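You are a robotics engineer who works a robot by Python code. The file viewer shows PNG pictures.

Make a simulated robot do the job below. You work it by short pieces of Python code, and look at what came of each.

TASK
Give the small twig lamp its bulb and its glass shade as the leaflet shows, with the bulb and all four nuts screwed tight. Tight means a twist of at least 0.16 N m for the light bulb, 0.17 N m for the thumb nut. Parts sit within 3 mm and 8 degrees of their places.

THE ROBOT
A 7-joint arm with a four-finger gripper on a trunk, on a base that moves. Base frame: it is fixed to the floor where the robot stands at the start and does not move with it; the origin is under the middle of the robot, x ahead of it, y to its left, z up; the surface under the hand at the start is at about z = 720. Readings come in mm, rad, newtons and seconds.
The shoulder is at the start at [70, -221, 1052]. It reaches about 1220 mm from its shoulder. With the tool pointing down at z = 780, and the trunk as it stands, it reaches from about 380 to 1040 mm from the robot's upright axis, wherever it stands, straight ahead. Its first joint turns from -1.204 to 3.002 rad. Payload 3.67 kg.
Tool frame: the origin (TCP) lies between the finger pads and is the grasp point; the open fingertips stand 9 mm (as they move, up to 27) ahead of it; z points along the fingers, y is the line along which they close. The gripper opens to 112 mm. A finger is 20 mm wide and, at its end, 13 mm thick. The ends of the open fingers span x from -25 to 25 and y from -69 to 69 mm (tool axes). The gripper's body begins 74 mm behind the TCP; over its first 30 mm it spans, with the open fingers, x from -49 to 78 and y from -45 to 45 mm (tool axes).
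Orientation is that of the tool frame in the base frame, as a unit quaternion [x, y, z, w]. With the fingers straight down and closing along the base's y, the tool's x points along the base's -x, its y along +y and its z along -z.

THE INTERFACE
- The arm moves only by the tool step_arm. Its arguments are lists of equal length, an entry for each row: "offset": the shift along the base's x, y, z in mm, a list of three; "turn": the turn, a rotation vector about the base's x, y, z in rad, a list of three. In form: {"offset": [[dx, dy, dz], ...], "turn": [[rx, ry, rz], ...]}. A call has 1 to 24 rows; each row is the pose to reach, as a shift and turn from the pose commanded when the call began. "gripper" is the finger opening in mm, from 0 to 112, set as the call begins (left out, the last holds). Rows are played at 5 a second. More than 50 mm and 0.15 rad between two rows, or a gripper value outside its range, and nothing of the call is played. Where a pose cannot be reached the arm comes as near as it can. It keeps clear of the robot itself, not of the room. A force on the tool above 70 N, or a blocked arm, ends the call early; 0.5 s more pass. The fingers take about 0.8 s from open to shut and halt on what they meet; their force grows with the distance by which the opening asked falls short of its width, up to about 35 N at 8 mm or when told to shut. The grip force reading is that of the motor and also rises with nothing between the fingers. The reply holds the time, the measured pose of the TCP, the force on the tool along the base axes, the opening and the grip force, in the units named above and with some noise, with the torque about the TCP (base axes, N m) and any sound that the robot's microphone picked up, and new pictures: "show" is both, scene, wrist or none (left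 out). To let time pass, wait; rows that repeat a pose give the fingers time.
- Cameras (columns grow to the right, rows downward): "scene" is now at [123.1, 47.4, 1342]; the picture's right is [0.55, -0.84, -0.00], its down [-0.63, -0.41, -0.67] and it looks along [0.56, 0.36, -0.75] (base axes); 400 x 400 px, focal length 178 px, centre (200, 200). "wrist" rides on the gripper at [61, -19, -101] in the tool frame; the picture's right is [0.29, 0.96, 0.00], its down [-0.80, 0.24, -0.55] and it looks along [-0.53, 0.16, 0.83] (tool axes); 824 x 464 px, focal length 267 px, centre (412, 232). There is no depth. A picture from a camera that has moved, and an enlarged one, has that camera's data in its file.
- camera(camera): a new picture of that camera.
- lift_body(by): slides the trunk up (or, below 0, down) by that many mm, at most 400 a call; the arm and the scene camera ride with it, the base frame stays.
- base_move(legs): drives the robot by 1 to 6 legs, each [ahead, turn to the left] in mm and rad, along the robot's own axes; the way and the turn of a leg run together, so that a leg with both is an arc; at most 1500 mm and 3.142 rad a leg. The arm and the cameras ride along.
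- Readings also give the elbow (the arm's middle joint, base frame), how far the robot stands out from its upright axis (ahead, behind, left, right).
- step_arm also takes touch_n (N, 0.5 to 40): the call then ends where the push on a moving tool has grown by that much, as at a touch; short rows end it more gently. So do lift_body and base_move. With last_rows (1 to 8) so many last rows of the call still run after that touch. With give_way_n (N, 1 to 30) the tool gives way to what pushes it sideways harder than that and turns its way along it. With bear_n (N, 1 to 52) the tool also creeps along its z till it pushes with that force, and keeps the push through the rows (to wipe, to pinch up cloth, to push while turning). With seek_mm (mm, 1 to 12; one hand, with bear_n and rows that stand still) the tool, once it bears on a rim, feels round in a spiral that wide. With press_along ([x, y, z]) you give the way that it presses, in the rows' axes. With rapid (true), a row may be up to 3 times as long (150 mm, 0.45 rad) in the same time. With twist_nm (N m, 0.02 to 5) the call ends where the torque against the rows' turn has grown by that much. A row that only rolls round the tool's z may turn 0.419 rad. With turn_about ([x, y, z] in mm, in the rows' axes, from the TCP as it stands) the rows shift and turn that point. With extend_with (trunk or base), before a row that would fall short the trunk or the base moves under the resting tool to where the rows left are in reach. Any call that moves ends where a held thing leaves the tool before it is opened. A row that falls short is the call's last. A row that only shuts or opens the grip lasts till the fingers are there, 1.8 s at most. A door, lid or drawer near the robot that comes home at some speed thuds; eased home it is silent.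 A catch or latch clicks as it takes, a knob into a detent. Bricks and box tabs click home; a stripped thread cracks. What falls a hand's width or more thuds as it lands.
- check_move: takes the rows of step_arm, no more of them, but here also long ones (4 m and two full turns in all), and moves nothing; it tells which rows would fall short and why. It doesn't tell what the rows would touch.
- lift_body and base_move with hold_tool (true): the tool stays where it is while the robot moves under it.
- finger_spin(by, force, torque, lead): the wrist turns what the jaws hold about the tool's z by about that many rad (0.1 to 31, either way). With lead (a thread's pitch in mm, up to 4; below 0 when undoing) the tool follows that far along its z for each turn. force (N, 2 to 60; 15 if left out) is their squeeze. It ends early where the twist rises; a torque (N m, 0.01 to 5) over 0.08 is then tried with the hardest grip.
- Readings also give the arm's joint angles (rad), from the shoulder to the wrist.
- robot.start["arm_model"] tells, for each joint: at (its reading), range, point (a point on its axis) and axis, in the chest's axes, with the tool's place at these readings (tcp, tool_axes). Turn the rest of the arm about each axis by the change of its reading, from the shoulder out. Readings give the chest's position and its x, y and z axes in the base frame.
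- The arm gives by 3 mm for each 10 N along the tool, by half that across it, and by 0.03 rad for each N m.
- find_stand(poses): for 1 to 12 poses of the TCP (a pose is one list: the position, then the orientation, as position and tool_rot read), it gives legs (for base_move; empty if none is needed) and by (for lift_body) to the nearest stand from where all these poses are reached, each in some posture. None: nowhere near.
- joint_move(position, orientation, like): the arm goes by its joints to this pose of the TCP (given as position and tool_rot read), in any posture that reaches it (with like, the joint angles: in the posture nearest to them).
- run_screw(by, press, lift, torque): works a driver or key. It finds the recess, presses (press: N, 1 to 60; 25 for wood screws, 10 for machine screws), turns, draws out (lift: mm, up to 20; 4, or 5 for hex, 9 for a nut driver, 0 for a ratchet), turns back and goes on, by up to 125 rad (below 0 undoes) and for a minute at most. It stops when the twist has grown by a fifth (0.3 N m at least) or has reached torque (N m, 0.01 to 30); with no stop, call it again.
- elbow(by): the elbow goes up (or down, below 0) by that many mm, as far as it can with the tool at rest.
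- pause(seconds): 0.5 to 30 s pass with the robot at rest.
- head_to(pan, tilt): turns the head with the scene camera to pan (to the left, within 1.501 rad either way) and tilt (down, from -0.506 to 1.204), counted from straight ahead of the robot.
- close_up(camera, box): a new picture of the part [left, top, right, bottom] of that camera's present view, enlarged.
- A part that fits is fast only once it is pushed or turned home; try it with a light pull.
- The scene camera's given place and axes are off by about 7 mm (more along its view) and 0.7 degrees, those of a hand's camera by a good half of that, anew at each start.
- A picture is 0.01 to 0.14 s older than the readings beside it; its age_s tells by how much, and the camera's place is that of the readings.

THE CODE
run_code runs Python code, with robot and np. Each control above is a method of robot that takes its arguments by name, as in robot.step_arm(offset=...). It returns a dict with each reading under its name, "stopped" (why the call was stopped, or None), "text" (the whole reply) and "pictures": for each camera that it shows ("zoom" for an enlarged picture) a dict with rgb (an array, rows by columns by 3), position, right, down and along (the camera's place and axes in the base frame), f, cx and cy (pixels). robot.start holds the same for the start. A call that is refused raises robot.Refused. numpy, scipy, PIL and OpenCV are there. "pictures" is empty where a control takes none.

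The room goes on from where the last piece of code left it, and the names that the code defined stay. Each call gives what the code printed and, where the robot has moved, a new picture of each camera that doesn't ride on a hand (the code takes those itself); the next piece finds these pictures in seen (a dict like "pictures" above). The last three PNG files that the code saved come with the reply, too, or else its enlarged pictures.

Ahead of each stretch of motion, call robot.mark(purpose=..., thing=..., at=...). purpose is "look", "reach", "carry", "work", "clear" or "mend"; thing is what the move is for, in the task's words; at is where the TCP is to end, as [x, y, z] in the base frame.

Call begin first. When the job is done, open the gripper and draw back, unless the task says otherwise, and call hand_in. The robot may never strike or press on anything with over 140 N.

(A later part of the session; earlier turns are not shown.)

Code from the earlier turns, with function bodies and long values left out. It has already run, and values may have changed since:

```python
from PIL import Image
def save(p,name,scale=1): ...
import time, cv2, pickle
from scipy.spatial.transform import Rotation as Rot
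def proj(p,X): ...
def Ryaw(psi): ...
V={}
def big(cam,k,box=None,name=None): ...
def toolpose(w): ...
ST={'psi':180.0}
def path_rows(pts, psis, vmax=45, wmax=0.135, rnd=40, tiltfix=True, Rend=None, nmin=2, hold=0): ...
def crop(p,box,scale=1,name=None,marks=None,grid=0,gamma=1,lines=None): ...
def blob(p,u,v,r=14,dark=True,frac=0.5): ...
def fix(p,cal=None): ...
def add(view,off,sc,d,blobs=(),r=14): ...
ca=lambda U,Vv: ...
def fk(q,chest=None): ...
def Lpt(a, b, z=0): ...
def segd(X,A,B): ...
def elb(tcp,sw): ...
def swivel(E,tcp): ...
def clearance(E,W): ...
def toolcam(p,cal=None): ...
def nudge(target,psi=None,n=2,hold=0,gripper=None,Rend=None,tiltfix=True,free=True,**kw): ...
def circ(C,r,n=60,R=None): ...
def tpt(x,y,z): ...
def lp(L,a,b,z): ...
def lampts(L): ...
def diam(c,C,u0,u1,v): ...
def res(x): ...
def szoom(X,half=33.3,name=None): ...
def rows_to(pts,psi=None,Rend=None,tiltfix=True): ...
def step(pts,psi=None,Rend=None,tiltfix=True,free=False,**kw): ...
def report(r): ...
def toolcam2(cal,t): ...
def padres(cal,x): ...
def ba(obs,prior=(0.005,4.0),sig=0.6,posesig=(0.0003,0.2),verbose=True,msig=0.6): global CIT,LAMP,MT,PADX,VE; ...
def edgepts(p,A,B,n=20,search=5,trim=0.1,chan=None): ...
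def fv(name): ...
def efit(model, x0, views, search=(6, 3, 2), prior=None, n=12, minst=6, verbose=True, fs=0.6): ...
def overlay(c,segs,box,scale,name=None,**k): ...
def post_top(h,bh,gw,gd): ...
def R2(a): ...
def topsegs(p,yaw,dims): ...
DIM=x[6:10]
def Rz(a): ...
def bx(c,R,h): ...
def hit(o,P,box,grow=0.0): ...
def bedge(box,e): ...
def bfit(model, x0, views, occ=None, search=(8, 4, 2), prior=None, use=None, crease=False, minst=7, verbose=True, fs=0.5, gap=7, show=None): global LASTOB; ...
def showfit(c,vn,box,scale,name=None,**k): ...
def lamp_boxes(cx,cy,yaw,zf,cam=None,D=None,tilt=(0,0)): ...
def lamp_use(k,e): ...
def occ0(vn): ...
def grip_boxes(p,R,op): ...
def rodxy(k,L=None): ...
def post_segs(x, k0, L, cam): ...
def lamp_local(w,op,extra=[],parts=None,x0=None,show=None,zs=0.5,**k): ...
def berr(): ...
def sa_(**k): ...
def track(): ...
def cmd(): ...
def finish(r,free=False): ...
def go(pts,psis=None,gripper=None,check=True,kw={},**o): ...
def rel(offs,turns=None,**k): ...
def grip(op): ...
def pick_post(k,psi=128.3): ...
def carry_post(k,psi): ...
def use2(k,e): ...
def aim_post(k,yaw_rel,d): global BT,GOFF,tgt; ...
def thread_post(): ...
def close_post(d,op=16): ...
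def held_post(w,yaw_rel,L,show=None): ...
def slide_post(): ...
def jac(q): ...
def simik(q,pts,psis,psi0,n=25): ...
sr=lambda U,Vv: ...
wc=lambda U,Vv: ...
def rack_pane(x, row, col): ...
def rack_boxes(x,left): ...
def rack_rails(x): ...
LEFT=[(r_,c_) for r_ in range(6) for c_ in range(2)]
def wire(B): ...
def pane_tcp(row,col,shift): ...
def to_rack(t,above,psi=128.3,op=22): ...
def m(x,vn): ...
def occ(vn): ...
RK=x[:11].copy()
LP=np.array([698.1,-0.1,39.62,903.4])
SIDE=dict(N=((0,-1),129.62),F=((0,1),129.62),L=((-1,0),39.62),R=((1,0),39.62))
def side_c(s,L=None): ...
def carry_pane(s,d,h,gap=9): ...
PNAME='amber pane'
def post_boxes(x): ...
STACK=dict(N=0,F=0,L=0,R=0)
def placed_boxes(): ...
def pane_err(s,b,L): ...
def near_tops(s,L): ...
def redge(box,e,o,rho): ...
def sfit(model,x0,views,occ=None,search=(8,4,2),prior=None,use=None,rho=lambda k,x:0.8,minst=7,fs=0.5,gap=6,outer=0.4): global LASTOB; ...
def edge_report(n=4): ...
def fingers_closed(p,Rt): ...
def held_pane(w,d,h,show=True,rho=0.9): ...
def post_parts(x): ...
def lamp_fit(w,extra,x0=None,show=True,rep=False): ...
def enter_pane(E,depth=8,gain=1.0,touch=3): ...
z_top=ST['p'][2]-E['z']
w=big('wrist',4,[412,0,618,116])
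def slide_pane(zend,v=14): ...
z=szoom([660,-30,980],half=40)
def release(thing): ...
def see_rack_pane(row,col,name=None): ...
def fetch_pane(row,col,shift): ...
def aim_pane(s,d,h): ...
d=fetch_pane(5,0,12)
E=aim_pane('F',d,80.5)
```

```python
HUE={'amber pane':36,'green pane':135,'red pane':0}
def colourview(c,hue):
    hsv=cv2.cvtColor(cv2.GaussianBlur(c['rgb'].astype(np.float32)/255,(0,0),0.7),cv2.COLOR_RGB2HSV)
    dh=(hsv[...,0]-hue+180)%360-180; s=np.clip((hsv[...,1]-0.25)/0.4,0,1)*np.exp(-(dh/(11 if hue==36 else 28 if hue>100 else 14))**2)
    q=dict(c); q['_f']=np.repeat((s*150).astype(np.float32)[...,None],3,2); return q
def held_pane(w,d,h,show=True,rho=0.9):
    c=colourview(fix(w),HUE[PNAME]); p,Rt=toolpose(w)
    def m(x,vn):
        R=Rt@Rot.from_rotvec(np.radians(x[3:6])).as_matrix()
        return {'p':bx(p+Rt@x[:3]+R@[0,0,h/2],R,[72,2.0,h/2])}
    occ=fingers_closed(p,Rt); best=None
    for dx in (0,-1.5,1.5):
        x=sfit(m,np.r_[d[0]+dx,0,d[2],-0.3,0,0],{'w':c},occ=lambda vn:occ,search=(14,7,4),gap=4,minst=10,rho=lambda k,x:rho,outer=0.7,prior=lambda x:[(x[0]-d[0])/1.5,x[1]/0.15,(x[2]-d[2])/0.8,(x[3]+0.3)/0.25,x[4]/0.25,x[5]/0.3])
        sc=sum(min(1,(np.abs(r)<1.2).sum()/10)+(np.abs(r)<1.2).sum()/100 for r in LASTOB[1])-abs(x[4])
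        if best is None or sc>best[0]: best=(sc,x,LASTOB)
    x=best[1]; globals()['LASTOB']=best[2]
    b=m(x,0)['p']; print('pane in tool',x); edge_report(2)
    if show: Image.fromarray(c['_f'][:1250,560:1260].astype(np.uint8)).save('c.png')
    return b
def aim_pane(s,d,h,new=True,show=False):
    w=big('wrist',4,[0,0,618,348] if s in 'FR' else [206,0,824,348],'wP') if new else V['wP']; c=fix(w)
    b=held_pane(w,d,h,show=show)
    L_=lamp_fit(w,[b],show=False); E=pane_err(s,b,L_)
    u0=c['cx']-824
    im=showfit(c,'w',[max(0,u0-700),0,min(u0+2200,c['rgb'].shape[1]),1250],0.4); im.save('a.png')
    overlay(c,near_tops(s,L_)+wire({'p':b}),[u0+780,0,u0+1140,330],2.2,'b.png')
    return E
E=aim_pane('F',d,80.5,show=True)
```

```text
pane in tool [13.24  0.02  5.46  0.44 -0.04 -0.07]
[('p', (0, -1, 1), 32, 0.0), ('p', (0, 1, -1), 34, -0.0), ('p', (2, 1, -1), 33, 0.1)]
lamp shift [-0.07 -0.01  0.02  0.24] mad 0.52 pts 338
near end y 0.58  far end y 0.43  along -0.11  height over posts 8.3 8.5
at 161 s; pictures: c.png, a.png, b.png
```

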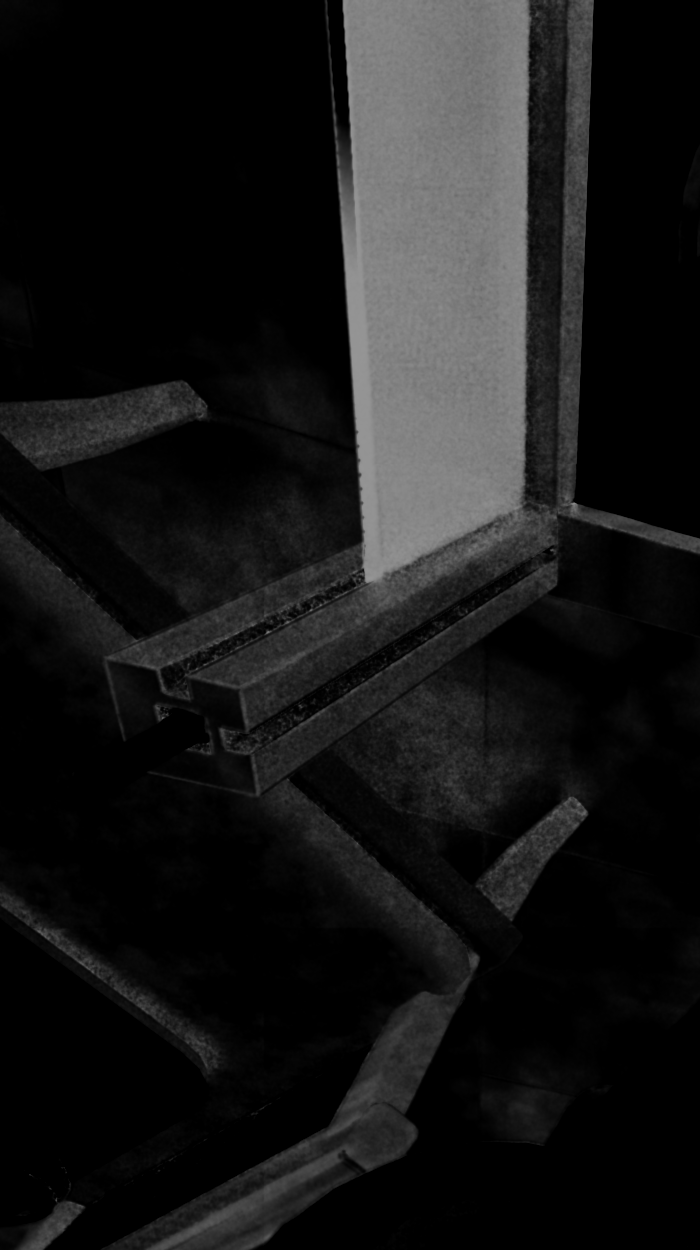

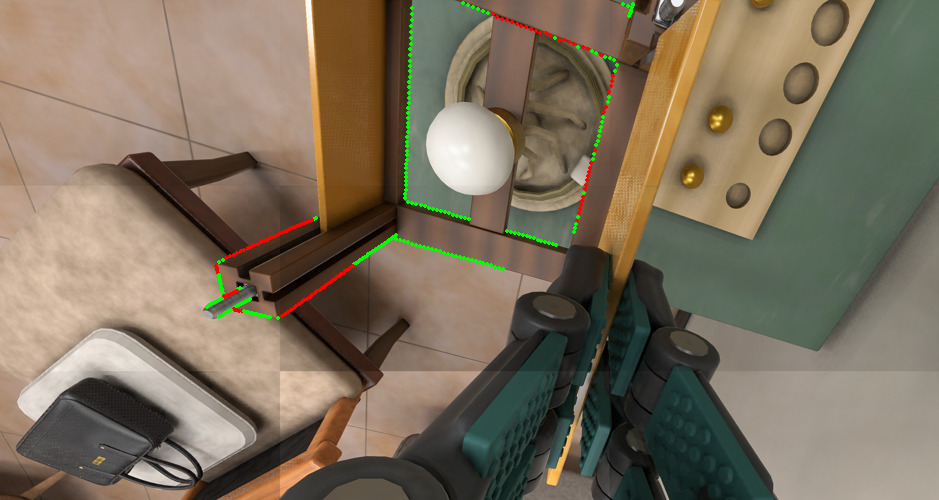

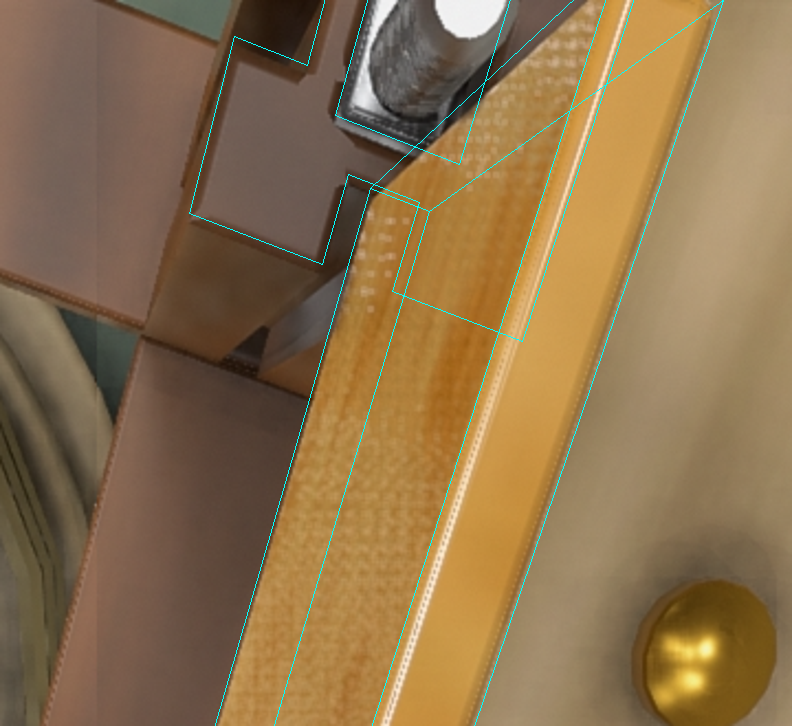

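```python
def put_pane(s,E,h):
    global z_top
    z_top=ST['p'][2]-E['z']; room=150-STACK[s]
    r=enter_pane(E,depth=8)
    print('depth %.1f'%(z_top-ST['p'][2]))
    if r['stopped'] or np.abs(r['ft_force']).max()>4: return False
    r=slide_pane(z_top-room-0.2)
    return not r['stopped'] and ST['p'][2]-(z_top-room)<2.5
ok=put_pane('F',E,80.5); print(ok)
z=szoom([700,0,980],half=40); crop(z,[0,0,400,400],1.8,'a.png')
```

```text
t 162.4 | p [ 768.51   39.57 1131.86] psi 129.53 tilt [ 0.08 -0.  ] | rd [769.7, 39.8, 1131.9] F [-0.1, 0.0, -1.3] T [0.02, -0.01, 0.03] open 4.0 gf 32.8
    q [ 2.27  1.26  0.91  1.99  1.75  1.51 -0.94] elbow [ 618. -418. 1378.] 
depth 7.8
t 165.3 | p [768.95  41.32 989.99] psi 129.60 tilt [-0.15  0.27] | rd [770.0, 40.4, 991.4] F [-0.3, 0.5, 0.8] T [0.09, 0.05, -0.01] open 4.0 gf 32.8
    q [ 2.11  1.24  0.8   1.99  1.62  1.27 -0.91] elbow [ 631. -398. 1355.] 
short of seat by 0.5
True
at 165 s; pictures: scene, a.png
```

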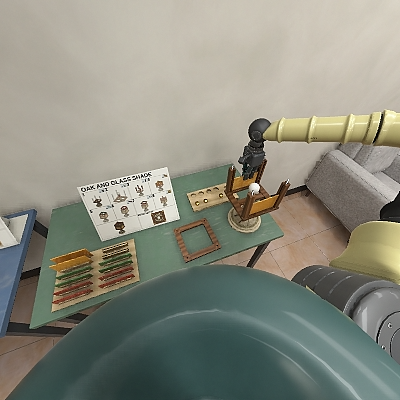

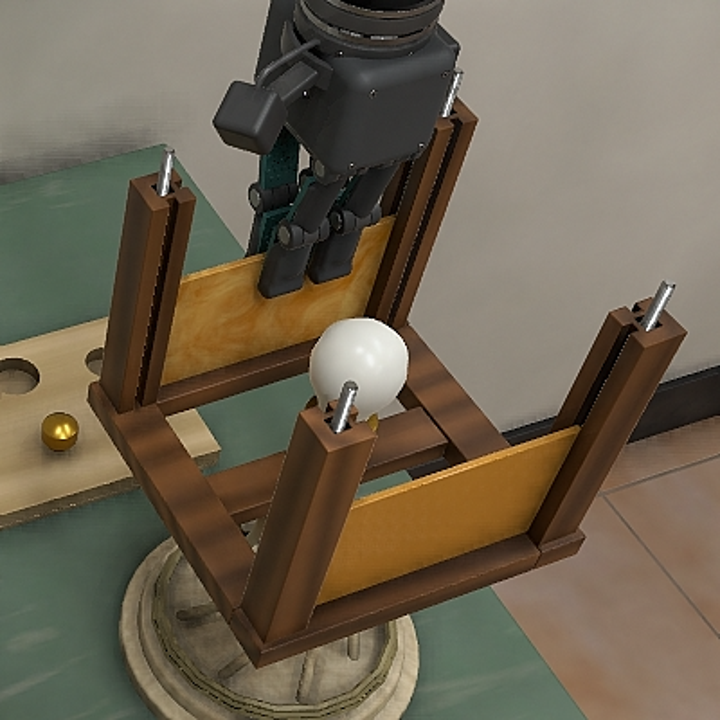

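```python
STACK['F']=80.5; release(PNAME)
d=fetch_pane(4,1,12); carry_pane('R',d,80.5); E=aim_pane('R',d,80.5)
```

```text
t 166.0 | p [767.75  39.99 989.19] psi 129.50 tilt [-0.23  0.14] | rd [770.1, 39.0, 990.0] F [-0.6, -0.6, 0.4] T [0.0, 0.01, 0.02] open 20.0 gf 0.0
    q [ 2.11  1.25  0.8   1.99  1.62  1.27 -0.91] elbow [ 635. -403. 1351.] ['mean force: [-0.05, -0.49, 0.31]']
t 173.6 | p [192.28 691.91 811.31] psi 128.47 tilt [-0.02 -0.06] | rd [193.8, 692.8, 811.5] F [1.0, -1.0, 0.5] T [0.0, -0.04, 0.0] open 20.0 gf 0.1
    q [ 1.52 -0.35  1.09  1.23  1.69  1.12  0.  ] elbow [ 435.  329. 1238.] 
pane [ 0.1  -0.39 -0.   -0.02] score 2.7 top middle in tool [14.15 -1.09  5.8 ]
t 174.4 | p [192.   691.97 810.88] psi 128.42 tilt [-0.05 -0.05] | rd [193.4, 692.9, 811.0] F [0.4, -0.3, -0.5] T [0.05, -0.02, 0.0] open 4.0 gf 32.6
    q [ 1.52 -0.35  1.09  1.23  1.69  1.12  0.  ] elbow [ 435.  328. 1234.] ['mean force: [-0.27, -0.14, -0.11]']
t 181.7 | p [ 739.06  -69.92 1149.25] psi 39.87 tilt [-0.3  -0.19] | rd [738.8, -70.3, 1150.5] F [0.3, -0.2, -0.7] T [0.01, 0.03, 0.01] open 4.0 gf 32.8
    q [2.35 1.54 0.98 2.11 1.7  1.73 0.55] elbow [ 552. -506. 1297.] 
pane in tool [13.74  0.04  5.23  0.35  0.01 -0.08]
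[('p', (0, -1, 1), 33, 0.1), ('p', (0, 1, -1), 35, -0.1), ('p', (2, 1, -1), 32, 0.0)]
lamp shift [ 2.78  0.28 -0.01  1.56] mad 0.55 pts 333
near end y -2.65  far end y -1.81  along -2.07  height over posts 8.0 8.9
at 182 s; pictures: scene, c.png, a.png, b.png
```

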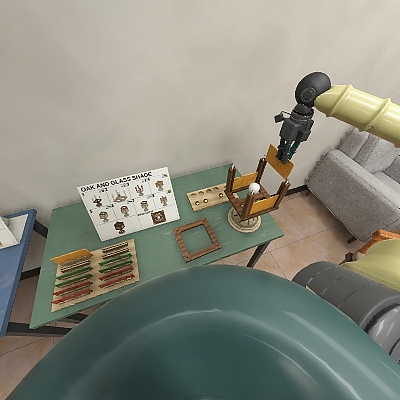

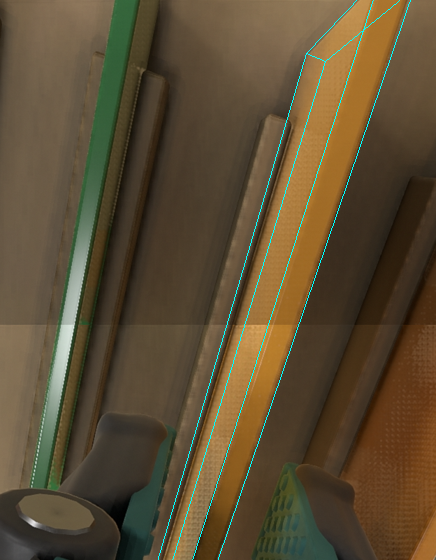

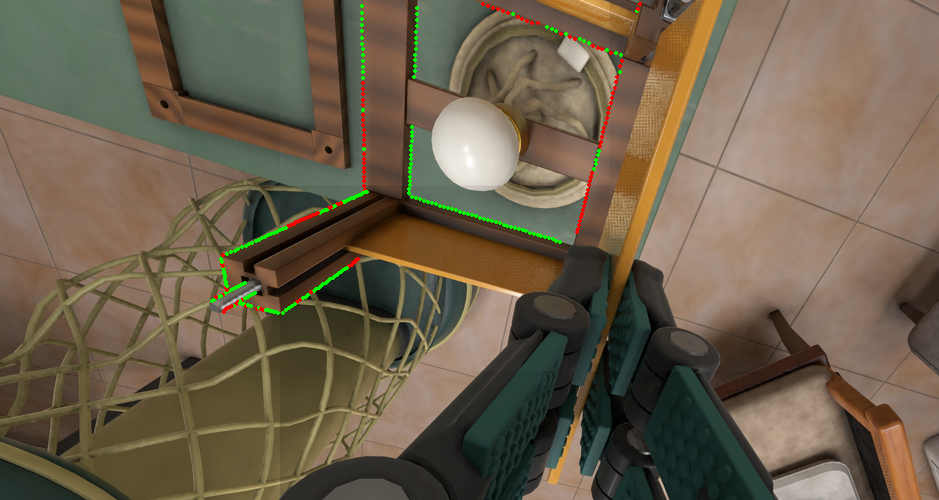

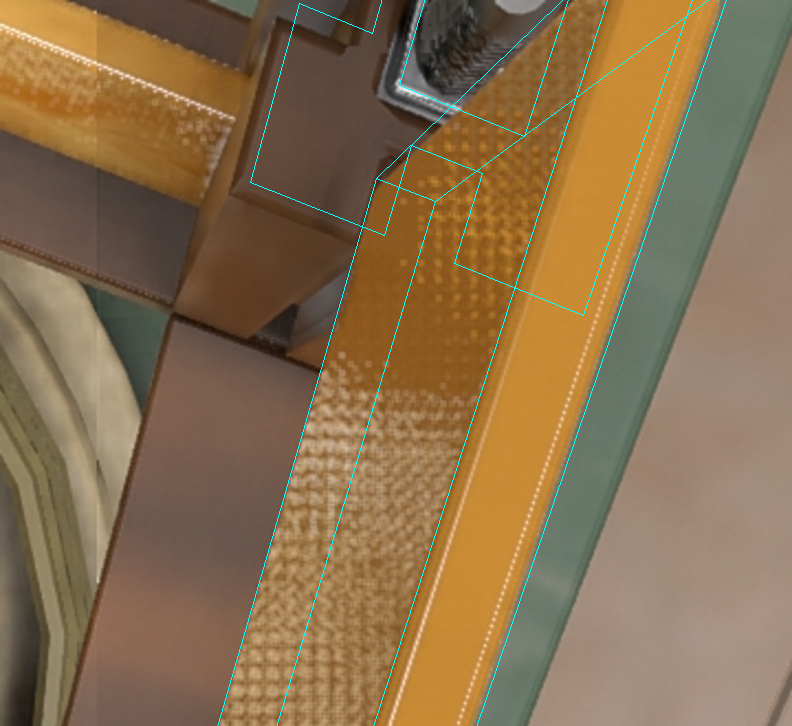

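```python
def ltilt(x):
    Rr=Rot.from_rotvec(np.radians([x[4],x[5],0])).as_matrix(); O=np.array([x[0],x[1],x[3]+150]); return Rr,O
def tb(box,x):
    Rr,O=ltilt(x); return (O+Rr@(box[0]-O),Rr@box[1],box[2])
def tp(P,x):
    Rr,O=ltilt(x); return O+Rr@(P-O)
CORN=dict(nl=-90,nr=0,fr=90,fl=180)
def lamp_fit(w,extra,x0=None,op=4,show=False,rep=False,more=None):
    c=fix(w); p,Rt=toolpose(w)
    def m(x,vn):
        d=lamp_boxes(*x[:4],cam=c); d={k:b for k,b in d.items() if not k.startswith('rod')}; d.update(post_parts(x))
        if more: d.update(more(x))
        return {k:tb(b,x) for k,b in d.items()}
    occ=grip_boxes(p,Rt,op)+[bx([LP[0],LP[1],950],Rz(40),[22,22,52])]+extra+placed_boxes()
    use=lambda k,e:(k.startswith('post') and not(e[0]!=2 and (e[2] if e[0]==0 else e[1])==-1)) or lamp_use(k,e)
    x=sfit(m,np.r_[LP,0,0] if x0 is None else x0,{'w':c},occ=lambda vn:occ,use=use,search=(12,7,4,3),rho=lambda k,x:0 if k.startswith('stud') else 0.8,outer=0.6,prior=lambda x:[(x[3]-LP[3])/1.0,(x[2]-LP[2])/0.2,x[4]/0.3,x[5]/0.3])
    if rep: edge_report()
    print('lamp shift',x-np.r_[LP,0,0],'mad %.2f'%np.median(np.abs(np.concatenate(LASTOB[1]))),'pts',sum(len(r) for r in LASTOB[1])); return x
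def post_top_segs(k,L,off=(0,0)):
    o=np.r_[off[0],off[1],0]
    return {i:(tp(A,L)+o,tp(Bq,L)+o) for i,(A,Bq) in topsegs(np.r_[rodxy(k,L),L[3]+150],L[2]+CORN[k],DIM).items()}
def near_tops(s,L,off=(0,0)): return [sg for k in CORN for sg in post_top_segs(k,L,off).values()]
NEARP=dict(N='nl',F='fl',L='fl',R='fr')
def near_post(w,k,L,occ):
    c=fix(w); H,W=c['rgb'].shape[:2]; S=post_top_segs(k,L); vis={}
    stud=bx(tp(np.r_[rodxy(k,L),L[3]+163],L),np.eye(3),[3,3,13]); pts=[];nrm=[]
    for i,(A,Bq) in S.items():
        if i>=12: continue
        n=max(2,int(np.linalg.norm(Bq-A)/0.8)); P=A+np.linspace(0.8/np.linalg.norm(Bq-A),1-0.8/np.linalg.norm(Bq-A),n)[:,None]*(Bq-A); Q=proj(c,P)
        ok=(Q[:,1]>6)&(Q[:,1]<H-6)
        for b in occ+[stud]: ok&=~hit(c['position'],P,b,0.6)
        d=(Bq-A)/np.linalg.norm(Bq-A)
        for X in P[ok]: pts.append(X); nrm.append([d[1],-d[0],0])
    pts=np.array(pts); nrm=np.array(nrm); img=cv2.GaussianBlur(c['rgb'].astype(np.float32),(0,0),0.8)
    def samp(P):
        Q=(proj(c,P)-0.5).astype(np.float32); return cv2.remap(img,Q[None,:,0],Q[None,:,1],cv2.INTER_LINEAR)[0]
    g=np.arange(-2,2.01,0.1); S_=np.zeros((len(g),len(g)))
    for a,dx in enumerate(g):
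        for b_,dy in enumerate(g):
            P=pts+[dx,dy,0]; S_[a,b_]=np.sqrt(np.linalg.norm(samp(P+0.2*nrm)-samp(P-0.2*nrm),axis=1)).mean()
    a,b_=np.unravel_index(S_.argmax(),S_.shape); print('near post off',np.array([g[a],g[b_]]),'n',len(pts),'peak %.2f mean %.2f'%(S_.max(),S_.mean())); return np.array([g[a],g[b_]])
def pane_err(s,b,L,off=(0,0)):
    C=tp(side_c(s,L),L)+np.r_[off[0],off[1],0]; psi=SIDE[s][1]-LP[2]+L[2]; R=ltilt(L)[0]@Ryaw(psi)
    E=[R.T@(b[0]+b[1]@[sx*72,0,b[2][2]]-C) for sx in(1,-1)]
    ex=(E[0][0]+E[1][0])/2; print('near end y %.2f  far end y %.2f  along %.2f  height over posts %.1f %.1f'%(E[0][1],E[1][1],ex,-E[0][2],-E[1][2]))
    return dict(x=ex,y=(E[0][1]+E[1][1])/2,yaw=(E[0][1]-E[1][1])/144,z=-(E[0][2]+E[1][2])/2,R=Ryaw(psi))
def aim_pane(s,d,h,new=True,show=False):
    w=big('wrist',4,[0,0,618,348] if s in 'FR' else [206,0,824,348],'wP') if new else V['wP']; c=fix(w)
    b=held_pane(w,d,h,show=show)
    L_=lamp_fit(w,[b]); u0=c['cx']-824
    im=showfit(c,'w',[max(0,u0-700),0,min(u0+2200,c['rgb'].shape[1]),1250],0.3); im.save('a.png')
    off=near_post(w,NEARP[s],L_,[b]); use=off if np.abs(off).max()<1.3 else np.zeros(2)
    E=pane_err(s,b,L_,use*0.7)
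    overlay(c,near_tops(s,L_,use*0.7)+wire({'p':b}),[u0+780,0,u0+1140,330],2.0,'b.png')
    return E
E=aim_pane('R',d,80.5,new=False)
```

```text
pane in tool [13.74  0.04  5.23  0.35  0.01 -0.08]
[('p', (0, -1, 1), 33, 0.1), ('p', (0, 1, -1), 35, -0.1), ('p', (2, 1, -1), 32, 0.0)]
lamp shift [ 0.04  0.66 -0.03  0.6  -0.08 -0.7 ] mad 0.58 pts 331
near post off [ 1.1 -0.1] n 31 peak 5.74 mean 2.84
near end y -1.12  far end y -0.20  along -0.64  height over posts 7.7 9.8
at 182 s; pictures: a.png, b.png
```

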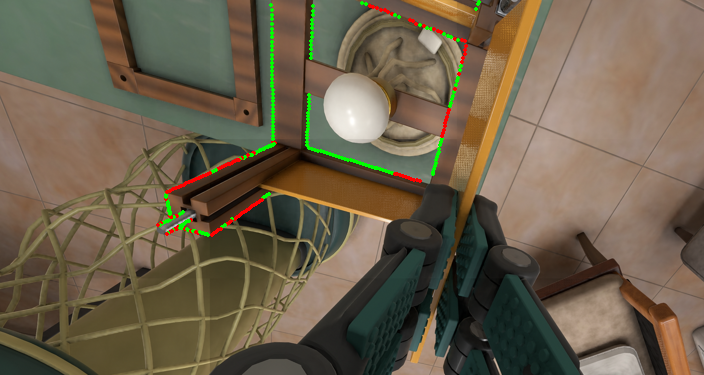

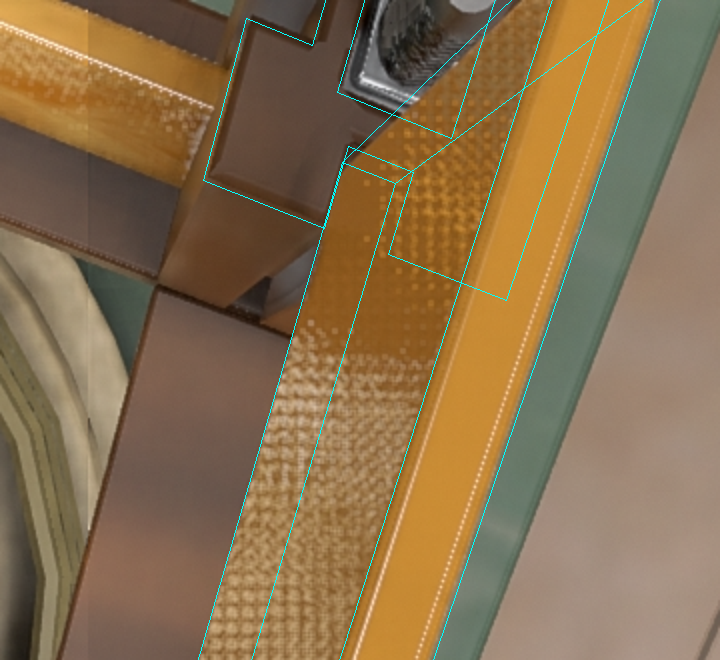

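```python
E['y']-=0.15; E['x']-=0.2
ok=put_pane('R',E,80.5); print(ok)
z=szoom([700,0,980],half=40); crop(z,[0,0,400,400],1.8,'a.png')
```

```text
t 183.4 | p [ 740.65  -71.27 1131.53] psi 39.36 tilt [0.02 0.06] | rd [740.3, -71.0, 1132.5] F [-0.9, 0.5, -1.2] T [0.0, -0.03, 0.04] open 4.0 gf 32.6
    q [2.34 1.54 0.96 2.11 1.67 1.7  0.56] elbow [ 549. -506. 1292.] 
depth 9.0
t 186.3 | p [741.83 -69.8  990.65] psi 39.33 tilt [0.02 0.03] | rd [741.3, -69.7, 990.3] F [0.4, -0.5, -1.8] T [0.0, 0.02, 0.0] open 4.0 gf 33.2
    q [2.2  1.54 0.8  2.12 1.51 1.44 0.56] elbow [ 551. -508. 1279.] 
short of seat by 0.3
True
at 186 s; pictures: scene, a.png
```

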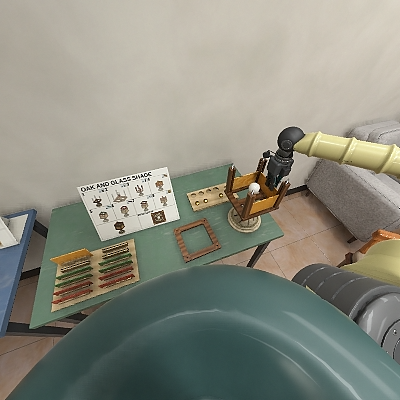

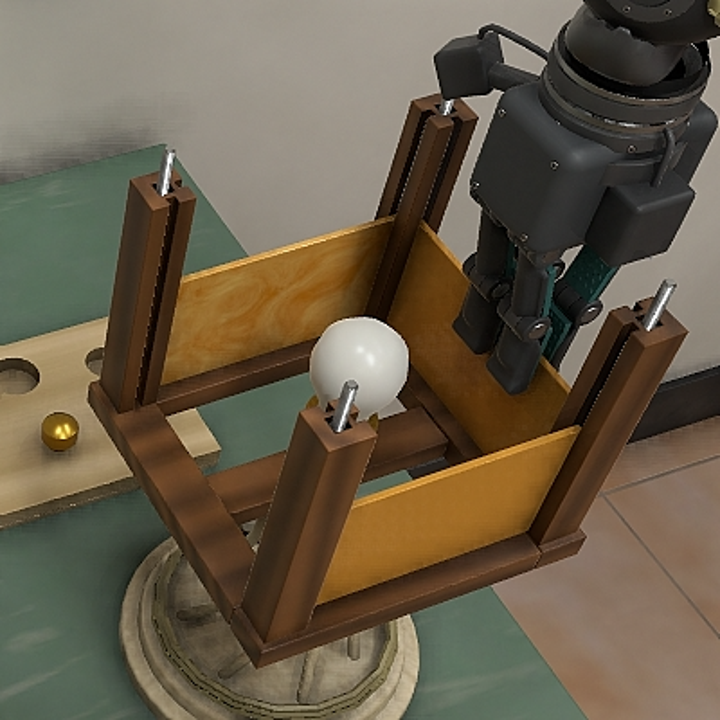

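```python
STACK['R']=80.5; release(PNAME)
d=fetch_pane(5,1,11); carry_pane('L',d,80.5); E=aim_pane('L',d,80.5)
```

```text
t 186.8 | p [741.97 -69.96 990.45] psi 39.32 tilt [-0.01  0.05] | rd [741.5, -69.8, 990.1] F [0.6, -0.1, -0.4] T [0.03, 0.03, 0.0] open 20.0 gf 0.0
    q [2.2  1.55 0.8  2.12 1.51 1.44 0.56] elbow [ 551. -508. 1279.] ['mean force: [-0.18, 0.14, -0.48]']
t 194.6 | p [213.86 714.61 810.3 ] psi 128.43 tilt [ 0.09 -0.04] | rd [215.7, 714.2, 811.4] F [-1.5, 1.1, -0.3] T [0.03, 0.01, 0.0] open 20.0 gf 0.0
    q [ 1.52 -0.36  1.1   1.15  1.72  1.14 -0.07] elbow [ 431.  332. 1231.] 
pane [-0.39 -0.08 -0.19  0.08] score 3.8 top middle in tool [10.18  2.18  4.97]
t 195.3 | p [214.43 715.37 811.52] psi 128.20 tilt [-0.01 -0.22] | rd [216.5, 715.6, 812.6] F [0.5, -0.2, 0.0] T [-0.05, 0.0, 0.0] open 3.8 gf 32.5
    q [ 1.52 -0.36  1.1   1.15  1.72  1.14 -0.08] elbow [ 431.  332. 1231.] ['mean force: [-0.17, 0.04, 0.48]']
t 200.4 | p [ 640.74   55.12 1147.97] psi 39.66 tilt [-0.2   0.16] | rd [641.1, 54.6, 1148.4] F [-0.5, 0.3, -0.9] T [-0.06, 0.02, 0.01] open 3.8 gf 32.6
    q [2.33 1.28 0.95 2.26 1.8  1.53 0.88] elbow [ 608. -423. 1382.] 
pane in tool [10.48 -0.21  4.81 -0.29  0.24 -0.13]
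[('p', (0, -1, 1), 31, -0.1), ('p', (0, 1, -1), 30, 0.2), ('p', (1, -1, 1), 12, -0.1), ('p', (2, 1, -1), 32, 0.4)]
lamp shift [ 1.82  0.39  0.15 -0.36  0.15  0.07] mad 0.65 pts 369
near post off [0.8 0.3] n 36 peak 6.24 mean 2.86
near end y -0.41  far end y -0.34  along -0.23  height over posts 9.6 9.2
at 200 s; pictures: scene, c.png, a.png, b.png
```

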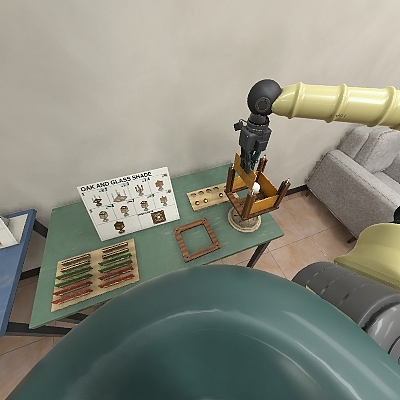

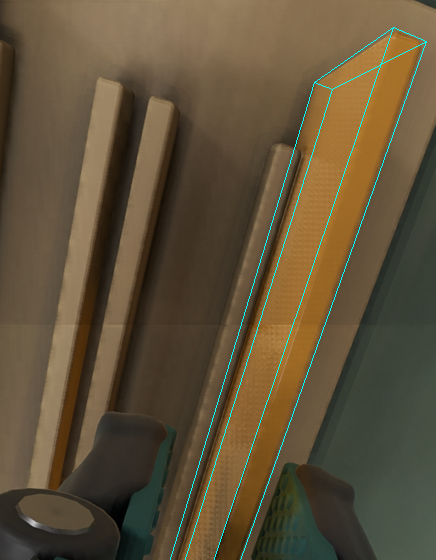

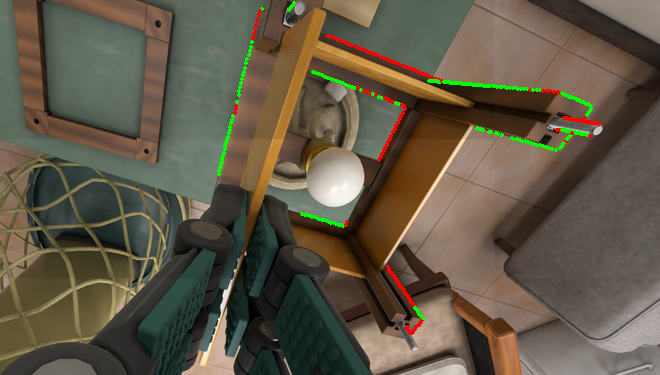

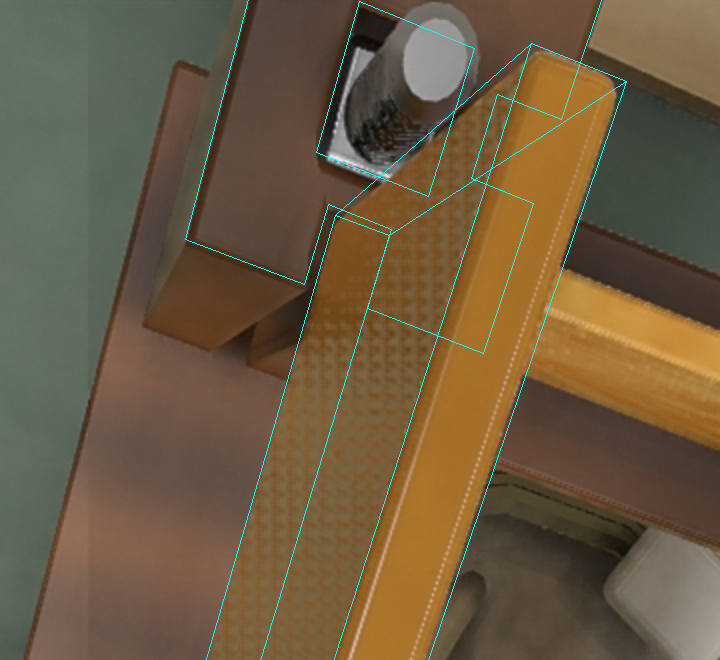

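```python
ok=put_pane('L',E,80.5); print(ok)
c1=fix(V['wR1']); R=Rz(RK[2])
for hh in (8,11,14):
    pass
def railbox(row,col,hh,side,L=60): 
    b=rack_pane(RK,row,col); return bx(np.r_[b[0][:2],RK[7]+hh/2]+R@[0,side*5.3,0],R,[L,3,hh/2])
overlay(c1,wire({0:railbox(0,0,10,1),1:railbox(1,0,10,1),2:rack_pane(RK,0,0)}),[80,450,450,760],2.5,'a.png')
```

```text
t 201.7 | p [ 638.75   54.13 1141.6 ] psi 39.63 tilt [-0.23  0.04] | rd [641.2, 54.4, 1141.6] F [0.1, -0.1, -1.2] T [-0.04, -0.01, -0.01] open 3.8 gf 32.6
    q [2.33 1.28 0.94 2.26 1.79 1.52 0.89] elbow [ 609. -426. 1378.] ["stopped in row 4: the force on the tool changed by as much as was asked; the commanded pose now lies on the row's line, as far along as the tool got"]
depth -3.0
False
at 202 s; pictures: scene, a.png
```

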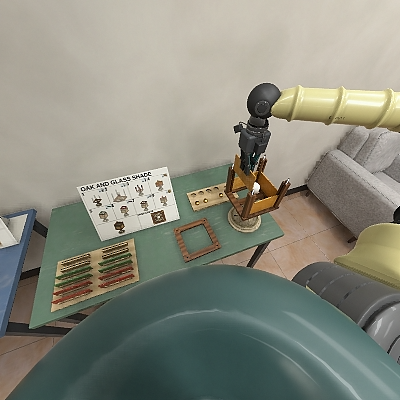

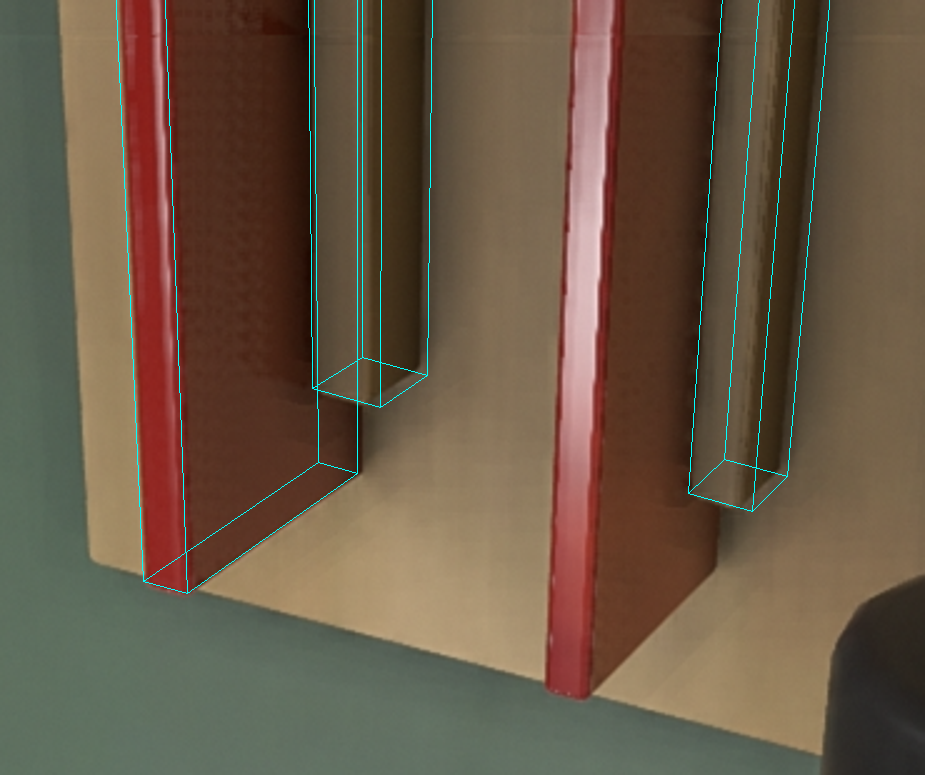

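```python
E=aim_pane('L',d,80.5)
z=szoom(side_c('L'),half=33.3); crop(z,[50,50,350,350],3,'c.png')
```

```text
pane in tool [10.61 -0.15  5.54 -0.43  0.21 -0.09]
[('p', (0, -1, 1), 31, -0.1), ('p', (0, 1, -1), 30, 0.2), ('p', (1, -1, 1), 12, -0.1), ('p', (2, 1, -1), 32, -0.0)]
lamp shift [ 0.4  -0.66  0.13  1.75  0.25  0.3 ] mad 0.64 pts 356
near post off [0.3 0.9] n 29 peak 7.24 mean 2.79
near end y 0.20  far end y 0.12  along -0.73  height over posts 0.0 -0.3
at 202 s; pictures: a.png, b.png, c.png
```

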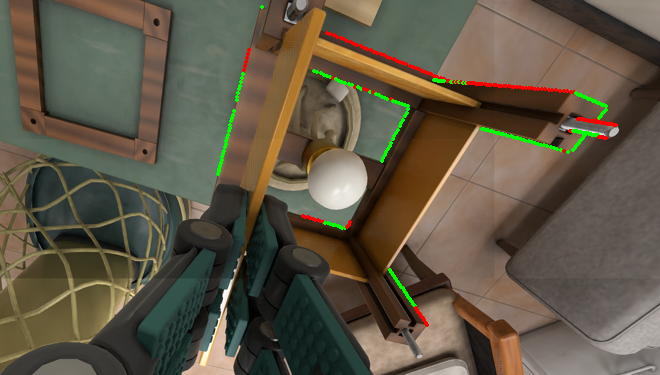

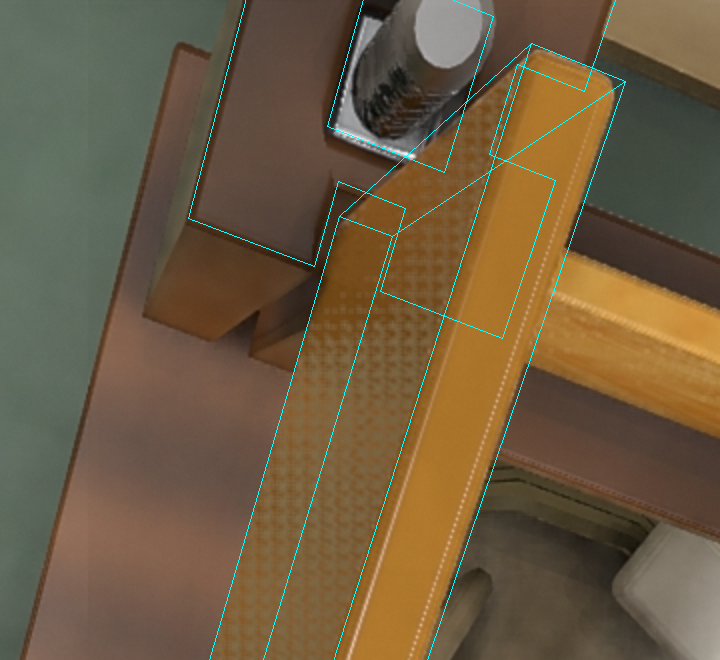

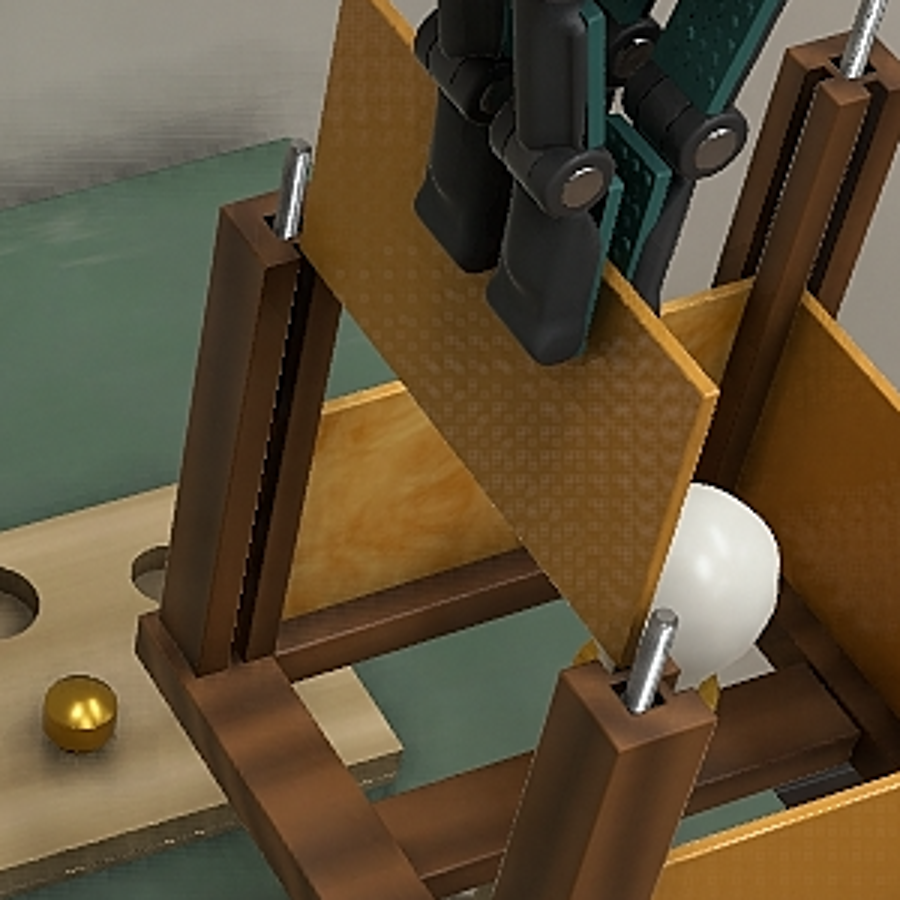

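```python
E['x']=-1.0; E['y']=0.1; E['z']=1.2
def enter_pane(E,depth=8,gain=1.0,touch=3):
    v=-(E['R']@[E['x'],E['y'],0])*gain; rz=E['yaw']*gain if abs(E['yaw'])>0.002 else 0.0
    D=E['z']+depth; z1=max(0,min(6,E['z']-1.5)); zs=np.r_[z1*0.55,np.linspace(z1,D,int(np.ceil((D-z1)/3))+1)]
    return rel([[v[0],v[1],-z] for z in zs],[[0,0,rz]]*len(zs),touch_n=touch)
ok=put_pane('L',E,80.5); print(ok)
z=szoom([700,0,980],half=40); crop(z,[0,0,400,400],1.8,'a.png')
```

```text
t 204.1 | p [ 639.37   55.55 1131.59] psi 39.69 tilt [-0.19  0.01] | rd [640.5, 55.4, 1132.4] F [-0.6, -0.5, -1.0] T [0.02, -0.02, 0.02] open 3.8 gf 32.5
    q [2.31 1.28 0.93 2.26 1.78 1.51 0.89] elbow [ 609. -425. 1374.] 
depth 8.8
t 207.0 | p [639.74  57.6  990.51] psi 39.63 tilt [-0.24  0.14] | rd [641.3, 56.7, 991.3] F [0.0, 0.0, -0.7] T [0.03, 0.03, 0.04] open 3.8 gf 32.8
    q [2.13 1.25 0.79 2.27 1.55 1.28 0.93] elbow [ 629. -406. 1354.] 
short of seat by 0.3
True
at 207 s; pictures: scene, a.png
```

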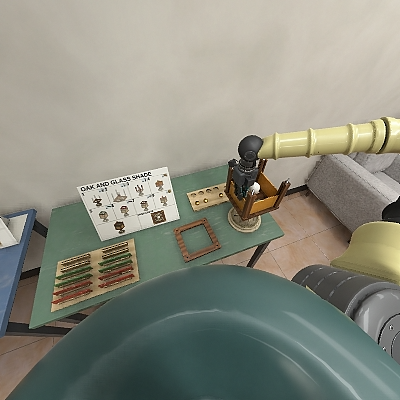

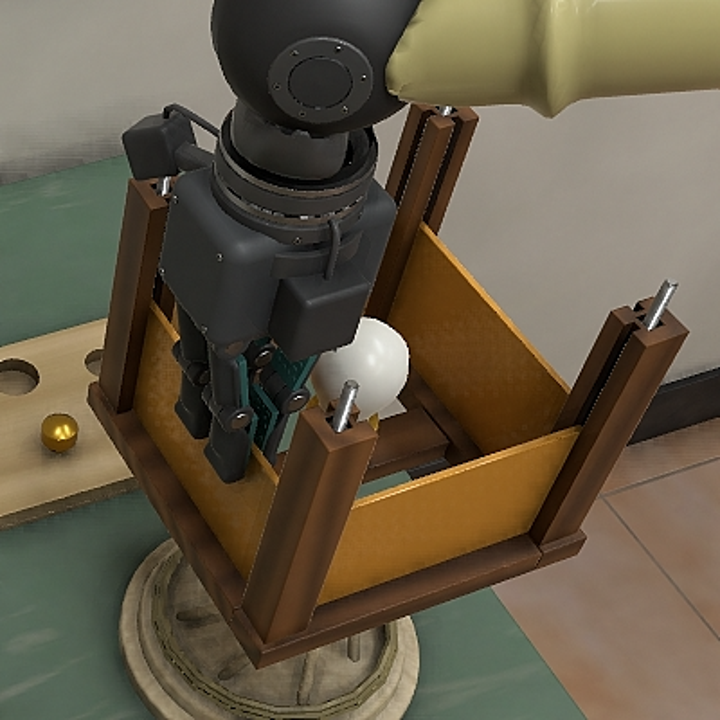

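```python
STACK['L']=80.5; release(PNAME)
PNAME='green pane'; SEAT=903.4+80.5
SOFF=dict(N=(-0.4,0.2),F=(0,0),R=(1.3,0.4),L=(1.5,0.4))
def carry_pane(s,d,h,gap=7.5):
    psi=SIDE[s][1]; R=Ryaw(psi); C=side_c(s)+np.r_[SOFF[s],0]; t=C+[0,0,gap]-R@[d[0],0,d[2]+h]; p=ST['p'].copy()
    robot.mark(purpose='carry',thing=PNAME,at=[float(t[0]),float(t[1]),float(SEAT+d[2]+h)])
    zt=1079+16+d[2]+h; q=p[:2]+(t[:2]-p[:2])*0.45
    return go([[p[0],p[1],p[2]+110],[q[0],q[1],zt+5],[t[0],t[1],zt+5],t],[ST['psi'],ST['psi']+0.6*(psi-ST['psi']),psi,psi],rnd=[55,150,20],vmax=48)
def rack_rails(x):
    out=[]; R=Rz(x[2])
    for r_ in range(6):
        for c_ in range(2):
            h=20 if r_>=4 else 10
            for s_ in(-1,1): out.append(bx(np.r_[x[:2],x[7]+h/2]+R@[-c_*x[4],(r_-4)*x[3]+s_*5.3,0],R,[60,2.6,h/2]))
    return out
HG=32.5
d=fetch_pane(3,0,0); carry_pane('N',d,HG); E=aim_pane('N',d,HG)
```

```text
t 207.6 | p [639.19  55.48 989.81] psi 39.77 tilt [-0.28  0.05] | rd [640.0, 54.5, 991.8] F [0.3, 0.3, -0.1] T [-0.02, -0.02, 0.02] open 20.2 gf 0.0
    q [2.13 1.26 0.79 2.27 1.55 1.28 0.93] elbow [ 626. -405. 1351.] ['mean force: [-0.06, -0.19, -0.13]']
t 212.4 | p [265.65 539.23 763.68] psi 127.86 tilt [ 0.01 -0.13] | rd [268.8, 540.2, 762.9] F [0.3, -0.2, 0.7] T [-0.02, 0.01, -0.01] open 20.2 gf 0.1
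    q [ 1.57 -0.09  0.98  1.65  1.51  0.99  0.2 ] elbow [ 548.  255. 1250.] 
pane [-1.49 -1.1   0.49  0.18] score 3.4 top middle in tool [1.05 1.15 5.69]
t 213.0 | p [267.53 539.6  763.27] psi 128.16 tilt [0.23 0.21] | rd [269.2, 539.9, 762.8] F [2.0, 1.0, 0.8] T [-0.19, -0.02, 0.08] open 14.4 gf 34.2
    q [ 1.57 -0.09  0.98  1.65  1.51  0.99  0.2 ] elbow [ 548.  255. 1250.] ['mean force: [0.83, 0.5, 0.23]']
t 217.6 | p [ 637.37  -52.34 1099.73] psi 129.36 tilt [0.29 0.2 ] | rd [639.3, -51.9, 1099.2] F [0.7, 0.8, -1.1] T [0.03, 0.0, -0.01] open 4.0 gf 32.4
    q [ 2.28  1.59  0.98  2.35  1.64  1.66 -0.82] elbow [ 539. -522. 1271.] 
pane in tool [ 0.24 -0.43  7.56 -0.28 -0.01 -0.13]
[('p', (0, 1, -1), 26, -0.2), ('p', (1, -1, 1), 11, 0.0)]
lamp shift [-0.33 -0.46  0.04  2.2   0.06  0.06] mad 0.72 pts 420
near post off [-0.2  0.1] n 81 peak 6.28 mean 3.31
near end y 0.72  far end y 0.27  along -1.23  height over posts 3.9 4.2
at 218 s; pictures: scene, c.png, a.png, b.png
```

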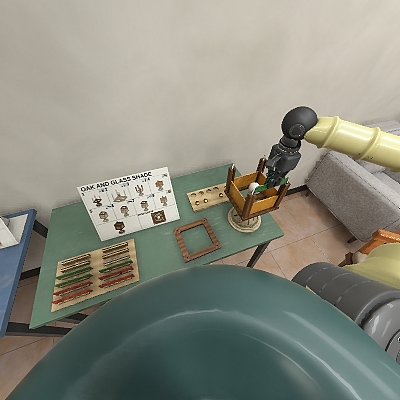

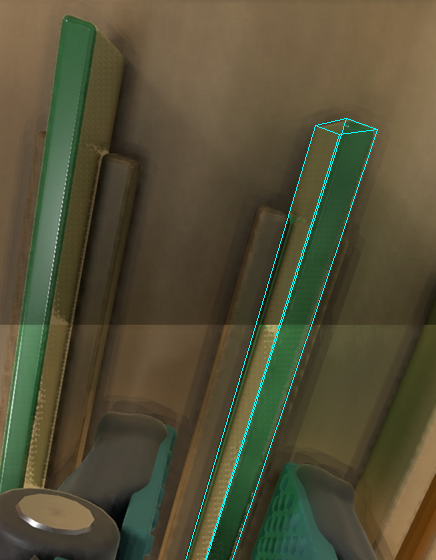

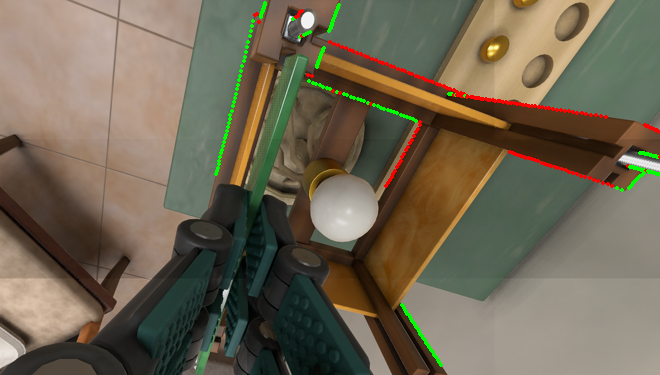

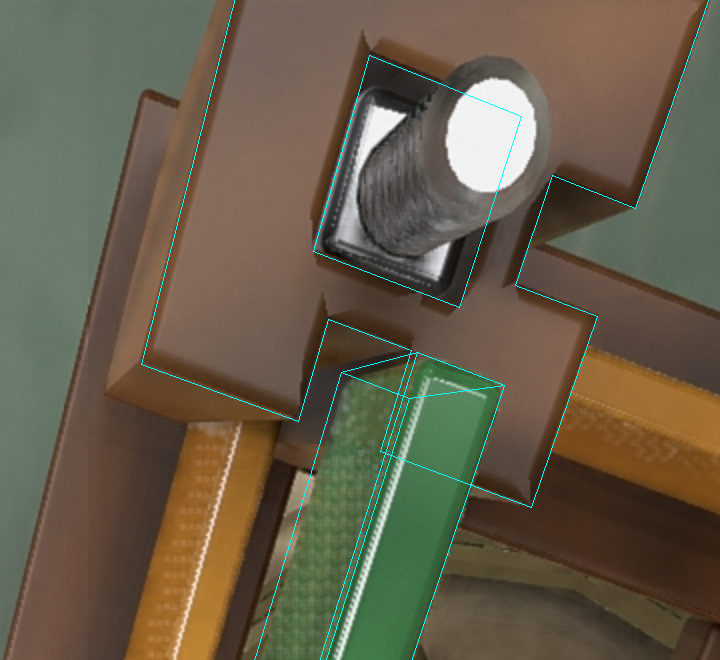

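```python
z=szoom([230,590,750],half=45); overlay(z,wire(rack_boxes(RK,LEFT)),[0,50,400,400],2.0,'c.png')
def held_pane(w,d,h,show=True,rho=0.9):
    c0=fix(w); c=colourview(c0,HUE[PNAME]); p,Rt=toolpose(w)
    c['_f']=np.dstack([c['_f'][...,0]*1.2,cv2.GaussianBlur(c0['rgb'].astype(np.float32),(0,0),0.8)*0.8])
    def m(x,vn):
        R=Rt@Rot.from_rotvec(np.radians(x[3:6])).as_matrix()
        return {'p':bx(p+Rt@x[:3]+R@[0,0,h/2],R,[72,2.0,h/2])}
    occ=fingers_closed(p,Rt); best=None
    for dx in (0,-1.5,1.5):
        x=sfit(m,np.r_[d[0]+dx,0,d[2],0,0,0],{'w':c},occ=lambda vn:occ,search=(12,7,4),gap=4,minst=7,rho=lambda k,x:rho,outer=0.7,prior=lambda x:[(x[0]-d[0])/1.5,(x[1]+0.1)/0.15,(x[2]-d[2])/0.5,x[3]/0.4,x[4]/0.25,x[5]/0.3])
        sc=sum(min(1,(np.abs(r)<1.2).sum()/10)+(np.abs(r)<1.2).sum()/100 for r in LASTOB[1])-abs(x[4])
        if best is None or sc>best[0]: best=(sc,x,LASTOB)
    x=best[1]; globals()['LASTOB']=best[2]
    b=m(x,0)['p']; print('pane in tool',x); edge_report(2); globals()['HELD']=x
    return b
E=aim_pane('N',d,HG,new=False)
```

```text
pane in tool [-0.32 -0.44  5.92  1.29  0.05 -0.28]
[('p', (0, -1, 1), 19, 0.1), ('p', (0, 1, -1), 25, 0.1), ('p', (1, -1, 1), 11, 0.0), ('p', (2, 1, -1), 9, 2.5)]
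lamp shift [-0.33 -0.47  0.05  2.21  0.06  0.06] mad 0.70 pts 417
near post off [-0.3  0.2] n 78 peak 6.35 mean 3.32
near end y -0.37  far end y -0.44  along -1.83  height over posts 5.6 5.8
at 218 s; pictures: c.png, a.png, b.png
```

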